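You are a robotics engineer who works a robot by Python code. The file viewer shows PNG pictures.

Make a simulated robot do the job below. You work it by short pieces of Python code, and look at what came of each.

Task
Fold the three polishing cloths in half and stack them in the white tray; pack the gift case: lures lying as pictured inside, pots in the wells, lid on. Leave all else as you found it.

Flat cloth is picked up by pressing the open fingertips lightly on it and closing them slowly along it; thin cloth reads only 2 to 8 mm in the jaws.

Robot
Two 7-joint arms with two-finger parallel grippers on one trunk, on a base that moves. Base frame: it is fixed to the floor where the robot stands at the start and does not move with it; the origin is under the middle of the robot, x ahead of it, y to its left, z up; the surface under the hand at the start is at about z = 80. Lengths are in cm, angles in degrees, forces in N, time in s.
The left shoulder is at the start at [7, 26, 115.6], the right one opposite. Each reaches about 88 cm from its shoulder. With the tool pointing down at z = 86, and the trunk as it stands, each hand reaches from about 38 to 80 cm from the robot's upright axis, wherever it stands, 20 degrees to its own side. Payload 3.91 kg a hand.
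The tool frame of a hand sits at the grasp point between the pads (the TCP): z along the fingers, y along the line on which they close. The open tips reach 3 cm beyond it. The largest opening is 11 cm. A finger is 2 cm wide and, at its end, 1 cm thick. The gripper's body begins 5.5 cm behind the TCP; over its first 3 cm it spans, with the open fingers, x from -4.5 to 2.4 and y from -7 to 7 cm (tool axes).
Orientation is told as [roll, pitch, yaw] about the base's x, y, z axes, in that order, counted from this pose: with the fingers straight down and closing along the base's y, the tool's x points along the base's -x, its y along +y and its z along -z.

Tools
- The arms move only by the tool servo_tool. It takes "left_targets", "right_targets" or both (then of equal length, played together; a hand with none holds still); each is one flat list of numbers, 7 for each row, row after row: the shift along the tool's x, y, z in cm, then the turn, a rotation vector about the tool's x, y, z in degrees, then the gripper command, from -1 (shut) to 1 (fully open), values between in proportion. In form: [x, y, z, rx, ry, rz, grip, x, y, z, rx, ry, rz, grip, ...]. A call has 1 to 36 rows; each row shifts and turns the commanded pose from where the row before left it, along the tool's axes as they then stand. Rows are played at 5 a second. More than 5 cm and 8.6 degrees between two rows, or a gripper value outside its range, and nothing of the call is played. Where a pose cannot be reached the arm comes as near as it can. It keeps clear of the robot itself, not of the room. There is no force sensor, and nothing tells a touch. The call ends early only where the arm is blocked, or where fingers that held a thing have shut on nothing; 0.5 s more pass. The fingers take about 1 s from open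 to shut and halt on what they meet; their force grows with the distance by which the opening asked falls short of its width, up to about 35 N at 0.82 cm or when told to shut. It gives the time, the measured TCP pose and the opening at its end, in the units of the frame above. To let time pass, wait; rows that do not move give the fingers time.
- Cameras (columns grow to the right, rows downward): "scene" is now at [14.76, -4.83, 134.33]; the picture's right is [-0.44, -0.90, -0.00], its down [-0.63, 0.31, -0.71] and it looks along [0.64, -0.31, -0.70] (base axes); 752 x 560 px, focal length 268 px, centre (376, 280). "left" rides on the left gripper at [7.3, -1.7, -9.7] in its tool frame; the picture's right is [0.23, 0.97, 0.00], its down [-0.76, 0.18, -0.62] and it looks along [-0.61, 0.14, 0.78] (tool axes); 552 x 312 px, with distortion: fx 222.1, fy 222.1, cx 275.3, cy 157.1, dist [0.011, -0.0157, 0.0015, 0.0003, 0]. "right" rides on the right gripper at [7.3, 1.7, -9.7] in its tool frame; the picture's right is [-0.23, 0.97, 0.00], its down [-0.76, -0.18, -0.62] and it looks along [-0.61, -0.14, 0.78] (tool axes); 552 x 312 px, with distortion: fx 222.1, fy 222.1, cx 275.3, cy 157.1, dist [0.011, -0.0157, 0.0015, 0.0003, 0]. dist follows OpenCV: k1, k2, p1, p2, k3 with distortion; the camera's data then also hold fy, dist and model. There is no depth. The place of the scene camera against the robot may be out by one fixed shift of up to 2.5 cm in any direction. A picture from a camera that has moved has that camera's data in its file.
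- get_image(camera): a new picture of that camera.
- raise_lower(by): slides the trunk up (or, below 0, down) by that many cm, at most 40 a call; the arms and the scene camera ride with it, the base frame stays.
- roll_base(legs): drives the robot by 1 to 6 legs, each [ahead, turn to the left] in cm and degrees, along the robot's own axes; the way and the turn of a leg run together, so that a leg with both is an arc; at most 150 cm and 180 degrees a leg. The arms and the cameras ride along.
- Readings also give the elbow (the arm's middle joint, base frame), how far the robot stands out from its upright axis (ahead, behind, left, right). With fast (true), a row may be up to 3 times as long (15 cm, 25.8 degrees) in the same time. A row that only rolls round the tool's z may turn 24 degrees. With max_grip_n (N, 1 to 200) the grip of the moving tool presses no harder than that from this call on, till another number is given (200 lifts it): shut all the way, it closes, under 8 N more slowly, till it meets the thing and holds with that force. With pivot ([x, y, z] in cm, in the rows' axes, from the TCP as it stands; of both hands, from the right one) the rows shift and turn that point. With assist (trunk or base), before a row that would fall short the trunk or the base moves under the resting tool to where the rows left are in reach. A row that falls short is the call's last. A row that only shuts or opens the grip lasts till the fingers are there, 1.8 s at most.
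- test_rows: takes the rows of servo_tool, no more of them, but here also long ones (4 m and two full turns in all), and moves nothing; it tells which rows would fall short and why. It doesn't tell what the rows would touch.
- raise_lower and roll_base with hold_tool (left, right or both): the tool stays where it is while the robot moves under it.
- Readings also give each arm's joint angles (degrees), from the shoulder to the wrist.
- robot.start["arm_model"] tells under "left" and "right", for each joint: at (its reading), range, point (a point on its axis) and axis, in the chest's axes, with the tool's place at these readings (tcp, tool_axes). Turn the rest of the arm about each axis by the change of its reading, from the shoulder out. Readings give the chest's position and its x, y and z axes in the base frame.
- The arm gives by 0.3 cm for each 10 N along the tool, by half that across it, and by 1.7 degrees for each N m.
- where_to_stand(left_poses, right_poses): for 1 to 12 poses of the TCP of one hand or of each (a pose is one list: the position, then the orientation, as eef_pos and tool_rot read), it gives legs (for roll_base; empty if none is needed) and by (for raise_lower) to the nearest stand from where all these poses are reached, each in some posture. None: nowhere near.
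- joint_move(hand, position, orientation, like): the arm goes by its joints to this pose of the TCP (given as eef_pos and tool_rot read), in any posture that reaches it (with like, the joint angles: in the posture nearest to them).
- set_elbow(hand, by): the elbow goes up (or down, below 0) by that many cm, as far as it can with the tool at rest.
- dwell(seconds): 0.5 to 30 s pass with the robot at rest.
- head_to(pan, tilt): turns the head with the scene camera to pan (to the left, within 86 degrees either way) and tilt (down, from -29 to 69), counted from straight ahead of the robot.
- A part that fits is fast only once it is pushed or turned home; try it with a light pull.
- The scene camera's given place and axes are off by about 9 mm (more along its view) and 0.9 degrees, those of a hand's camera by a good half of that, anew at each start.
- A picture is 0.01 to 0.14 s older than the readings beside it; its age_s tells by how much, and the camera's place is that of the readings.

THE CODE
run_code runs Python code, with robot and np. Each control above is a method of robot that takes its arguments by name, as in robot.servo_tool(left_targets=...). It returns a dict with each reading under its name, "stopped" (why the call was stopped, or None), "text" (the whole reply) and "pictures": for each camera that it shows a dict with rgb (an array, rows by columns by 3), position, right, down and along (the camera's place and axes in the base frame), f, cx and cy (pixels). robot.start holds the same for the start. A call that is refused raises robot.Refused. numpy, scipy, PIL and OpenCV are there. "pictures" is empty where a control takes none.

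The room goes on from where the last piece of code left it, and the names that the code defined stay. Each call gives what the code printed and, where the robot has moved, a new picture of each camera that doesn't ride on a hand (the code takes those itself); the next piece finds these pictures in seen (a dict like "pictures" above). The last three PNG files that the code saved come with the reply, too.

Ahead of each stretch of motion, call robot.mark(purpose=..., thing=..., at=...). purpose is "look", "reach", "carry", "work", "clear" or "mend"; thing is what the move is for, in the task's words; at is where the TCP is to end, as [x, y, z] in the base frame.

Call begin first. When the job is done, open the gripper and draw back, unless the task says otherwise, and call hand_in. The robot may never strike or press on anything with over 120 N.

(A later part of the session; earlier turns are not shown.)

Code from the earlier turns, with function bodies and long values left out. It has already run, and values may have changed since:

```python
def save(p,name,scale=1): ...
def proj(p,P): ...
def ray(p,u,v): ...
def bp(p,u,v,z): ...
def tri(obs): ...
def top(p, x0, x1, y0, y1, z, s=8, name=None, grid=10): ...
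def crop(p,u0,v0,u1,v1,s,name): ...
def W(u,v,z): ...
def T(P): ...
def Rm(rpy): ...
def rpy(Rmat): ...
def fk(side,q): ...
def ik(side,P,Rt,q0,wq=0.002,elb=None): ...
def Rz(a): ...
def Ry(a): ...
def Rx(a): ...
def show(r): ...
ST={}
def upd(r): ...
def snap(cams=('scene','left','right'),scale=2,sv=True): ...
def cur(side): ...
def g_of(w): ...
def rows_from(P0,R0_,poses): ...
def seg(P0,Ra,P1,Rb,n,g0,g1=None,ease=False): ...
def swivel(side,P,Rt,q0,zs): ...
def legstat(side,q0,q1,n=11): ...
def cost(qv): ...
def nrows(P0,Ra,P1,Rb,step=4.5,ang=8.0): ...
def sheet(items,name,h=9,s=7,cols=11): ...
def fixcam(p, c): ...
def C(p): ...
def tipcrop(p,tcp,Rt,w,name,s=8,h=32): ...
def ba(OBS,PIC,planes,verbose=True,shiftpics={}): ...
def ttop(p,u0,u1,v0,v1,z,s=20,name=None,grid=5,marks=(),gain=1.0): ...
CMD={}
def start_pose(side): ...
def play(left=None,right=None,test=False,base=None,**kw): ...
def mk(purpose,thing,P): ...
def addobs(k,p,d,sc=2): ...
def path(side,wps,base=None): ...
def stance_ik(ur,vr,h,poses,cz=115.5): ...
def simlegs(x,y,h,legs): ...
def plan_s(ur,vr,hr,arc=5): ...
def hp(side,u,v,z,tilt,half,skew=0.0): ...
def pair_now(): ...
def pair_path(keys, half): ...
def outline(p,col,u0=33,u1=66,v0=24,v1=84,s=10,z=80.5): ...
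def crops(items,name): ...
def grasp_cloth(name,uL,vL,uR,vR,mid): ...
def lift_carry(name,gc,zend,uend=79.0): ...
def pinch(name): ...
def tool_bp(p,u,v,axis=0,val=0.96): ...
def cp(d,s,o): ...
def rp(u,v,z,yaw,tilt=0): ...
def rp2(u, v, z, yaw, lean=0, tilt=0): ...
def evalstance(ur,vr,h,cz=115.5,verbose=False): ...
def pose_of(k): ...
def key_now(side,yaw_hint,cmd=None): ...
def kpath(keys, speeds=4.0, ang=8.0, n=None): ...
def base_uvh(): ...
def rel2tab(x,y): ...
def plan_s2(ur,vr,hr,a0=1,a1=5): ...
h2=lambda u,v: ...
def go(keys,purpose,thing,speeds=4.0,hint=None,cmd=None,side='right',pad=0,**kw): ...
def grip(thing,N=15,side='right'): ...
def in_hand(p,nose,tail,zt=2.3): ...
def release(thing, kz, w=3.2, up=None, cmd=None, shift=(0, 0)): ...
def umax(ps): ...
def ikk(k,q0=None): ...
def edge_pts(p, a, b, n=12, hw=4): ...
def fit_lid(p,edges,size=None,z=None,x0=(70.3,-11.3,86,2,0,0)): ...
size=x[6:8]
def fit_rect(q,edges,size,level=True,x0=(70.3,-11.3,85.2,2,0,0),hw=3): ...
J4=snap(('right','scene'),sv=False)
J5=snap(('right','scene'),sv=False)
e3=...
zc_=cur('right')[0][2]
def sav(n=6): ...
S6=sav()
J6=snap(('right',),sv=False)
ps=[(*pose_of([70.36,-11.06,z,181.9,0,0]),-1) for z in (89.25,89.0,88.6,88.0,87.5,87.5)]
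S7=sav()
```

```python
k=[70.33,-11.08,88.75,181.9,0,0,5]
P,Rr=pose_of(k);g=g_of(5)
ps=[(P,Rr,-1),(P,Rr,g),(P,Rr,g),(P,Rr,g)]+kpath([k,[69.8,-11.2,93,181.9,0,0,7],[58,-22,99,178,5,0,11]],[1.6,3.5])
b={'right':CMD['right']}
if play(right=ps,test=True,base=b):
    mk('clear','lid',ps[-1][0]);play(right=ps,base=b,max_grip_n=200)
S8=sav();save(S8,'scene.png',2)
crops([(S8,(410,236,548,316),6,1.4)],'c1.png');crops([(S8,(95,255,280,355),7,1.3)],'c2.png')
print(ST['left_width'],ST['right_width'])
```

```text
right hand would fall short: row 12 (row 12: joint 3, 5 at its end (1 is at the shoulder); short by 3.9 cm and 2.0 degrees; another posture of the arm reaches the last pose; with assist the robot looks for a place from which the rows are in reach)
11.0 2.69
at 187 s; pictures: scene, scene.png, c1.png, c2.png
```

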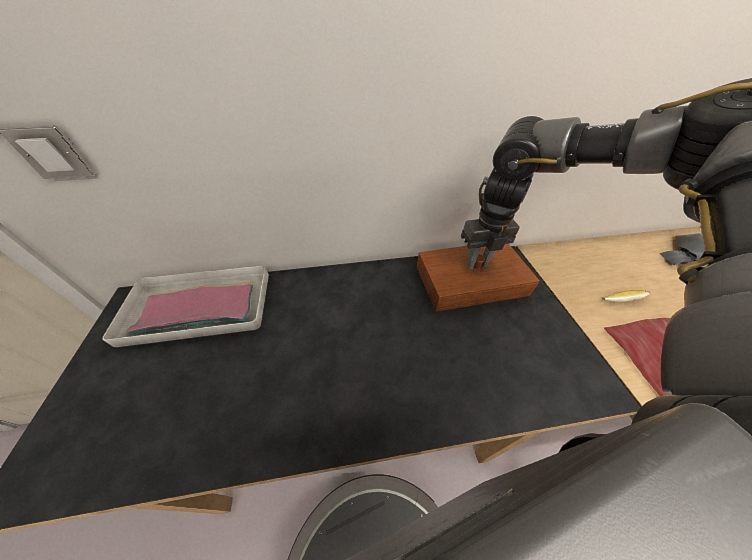

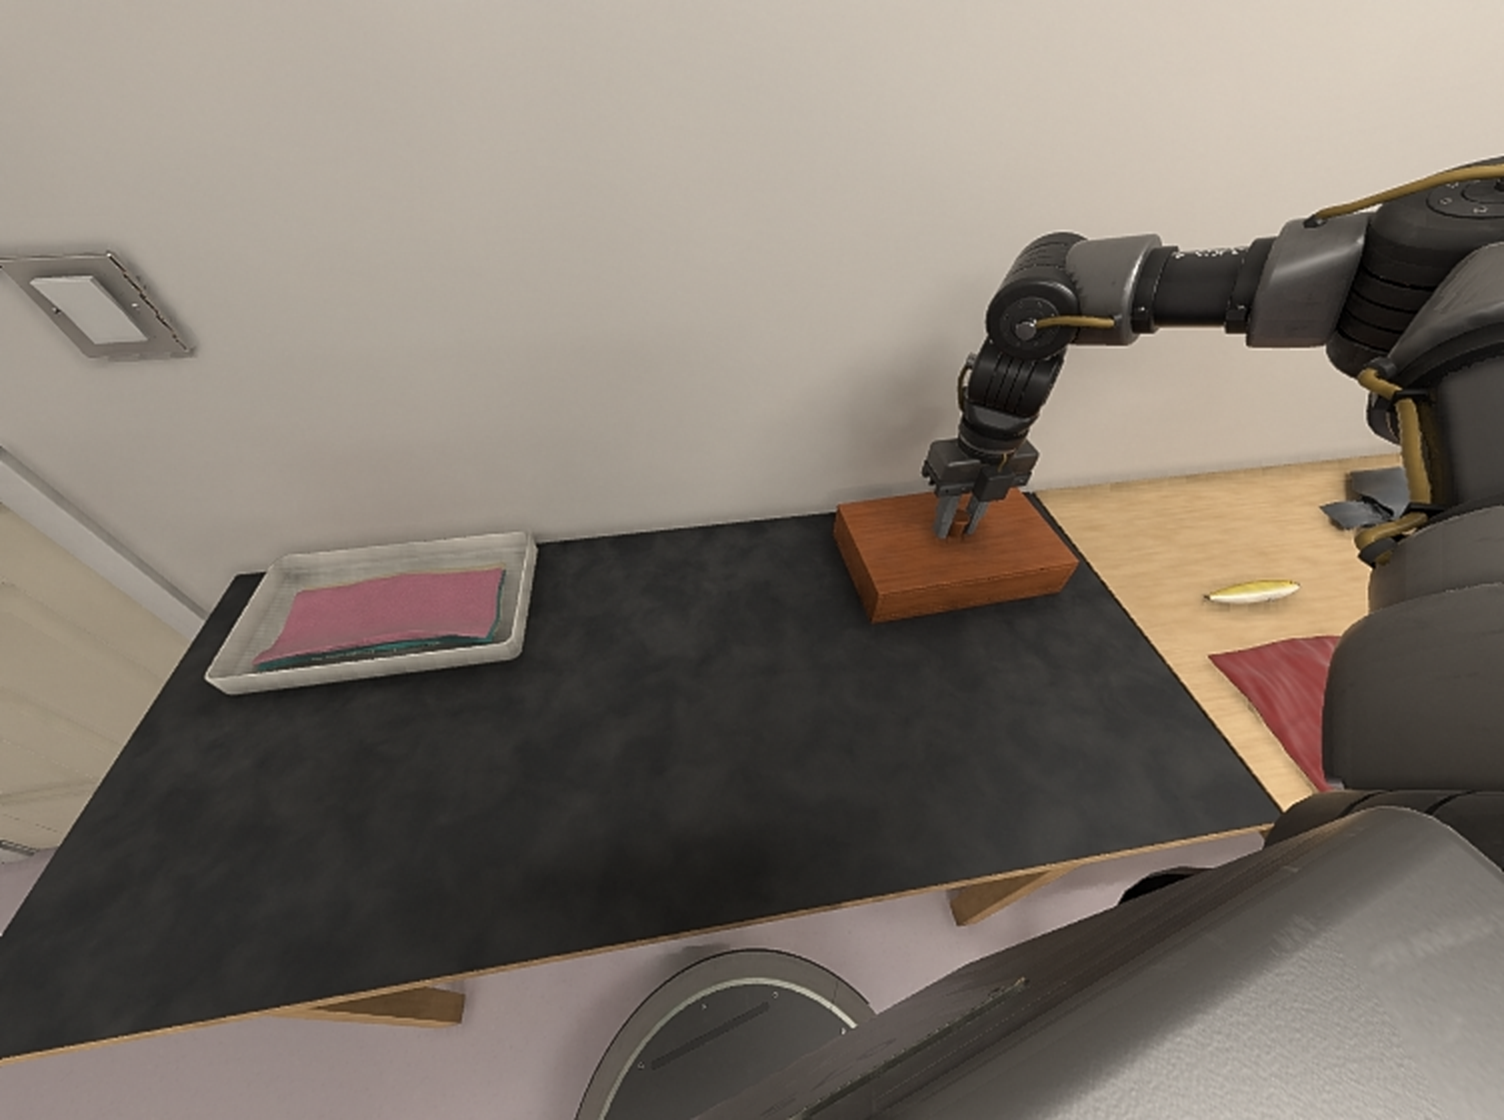

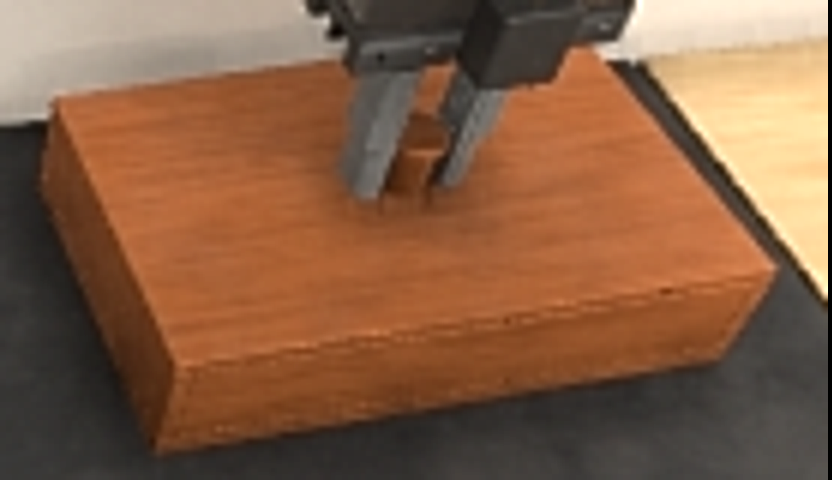

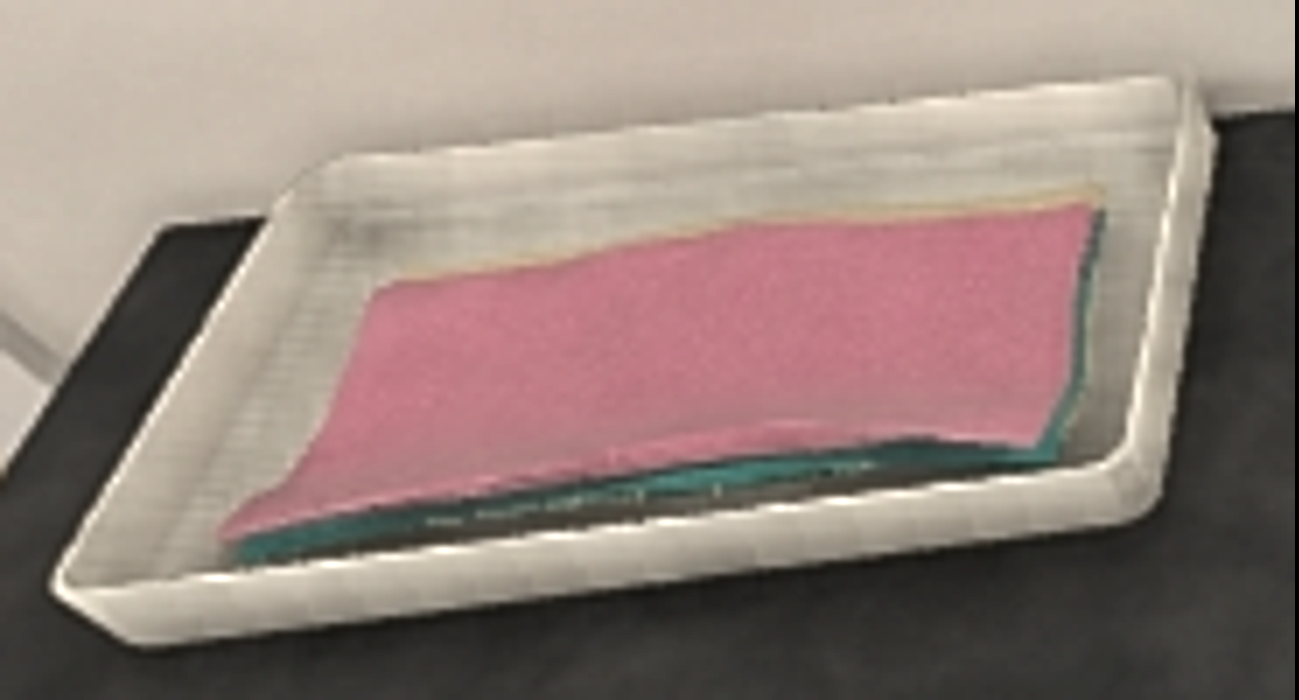

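```python
for end in ([57,-6,101,178,12,6,11],[60,-9,101,178,12,8,11],[63,-8,100,180,8,5,11]):
    ps=[(P,Rr,-1),(P,Rr,g),(P,Rr,g),(P,Rr,g)]+kpath([k,[69.8,-11.1,93,181.9,0,0,7],end],[1.6,3.5])
    if play(right=ps,test=True,base=b):
        mk('clear','lid',ps[-1][0]);play(right=ps,base=b,max_grip_n=200);break
S8=sav();save(S8,'scene.png',2)
crops([(S8,(410,236,548,316),7,1.4)],'c1.png')
print(ST['left_width'],ST['right_width'])
```

```text
every row is in reach
right at [ 56.99  -5.99 100.92] err [-0.01  0.01 -0.08] roterr [-0.1  0.3 -0.2] w 10.98 q [136.3, 68.9, -119.2, 139.5, -80.0, 10.4, -6.6]
t 190.7 stopped: None
["right joints allow a turn about the tool's z of: [180.0, -160.0]"]
11.0 10.98
at 191 s; pictures: scene, scene.png, c1.png
```

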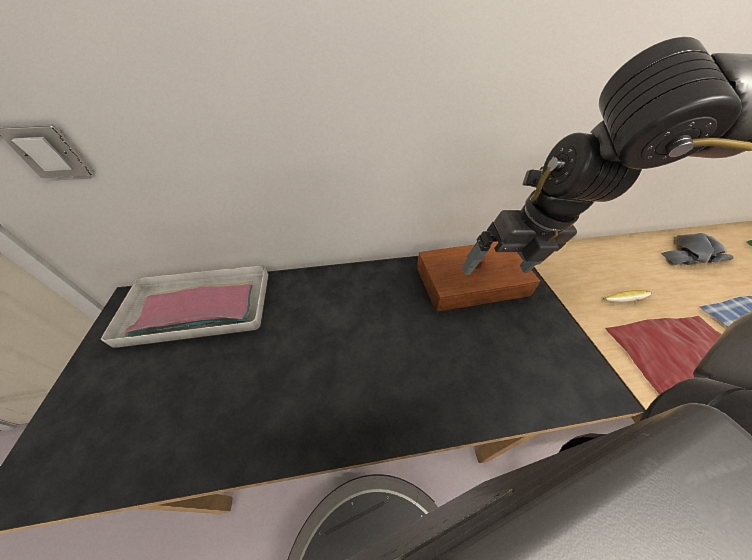

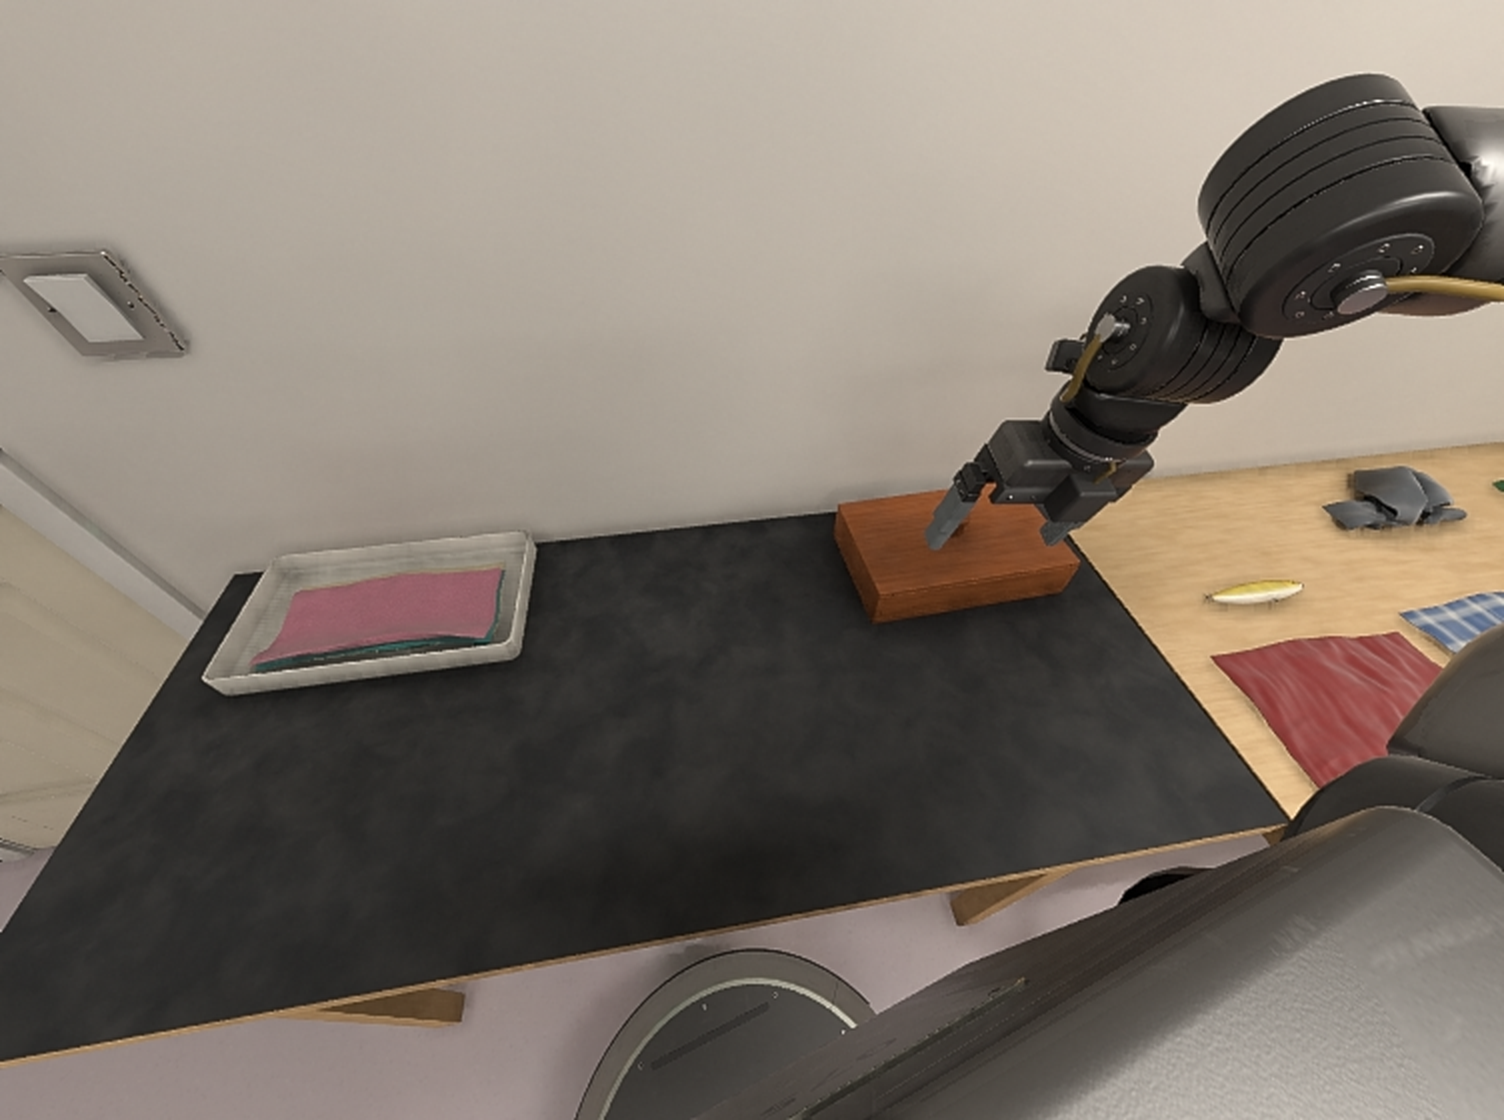

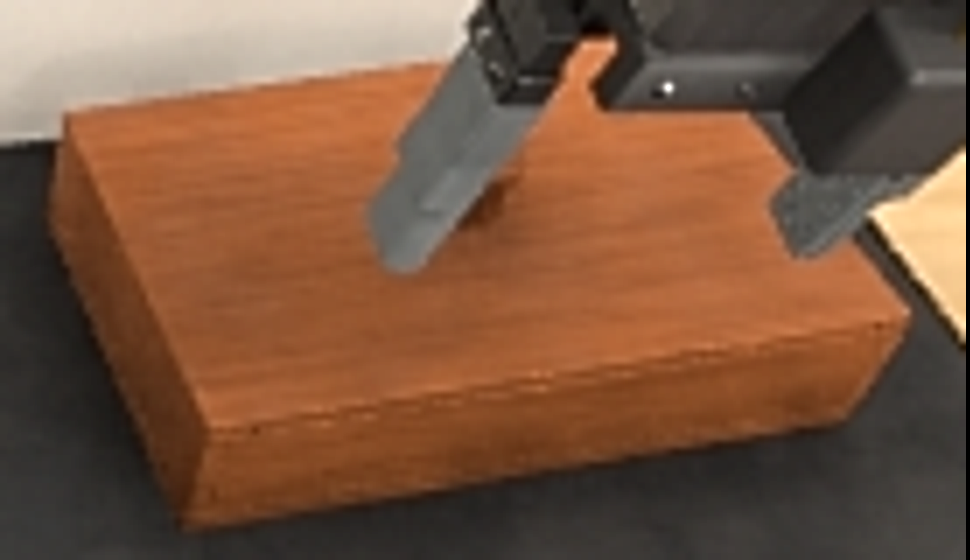

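Request:
hand_in()

```text
Handed in.
```

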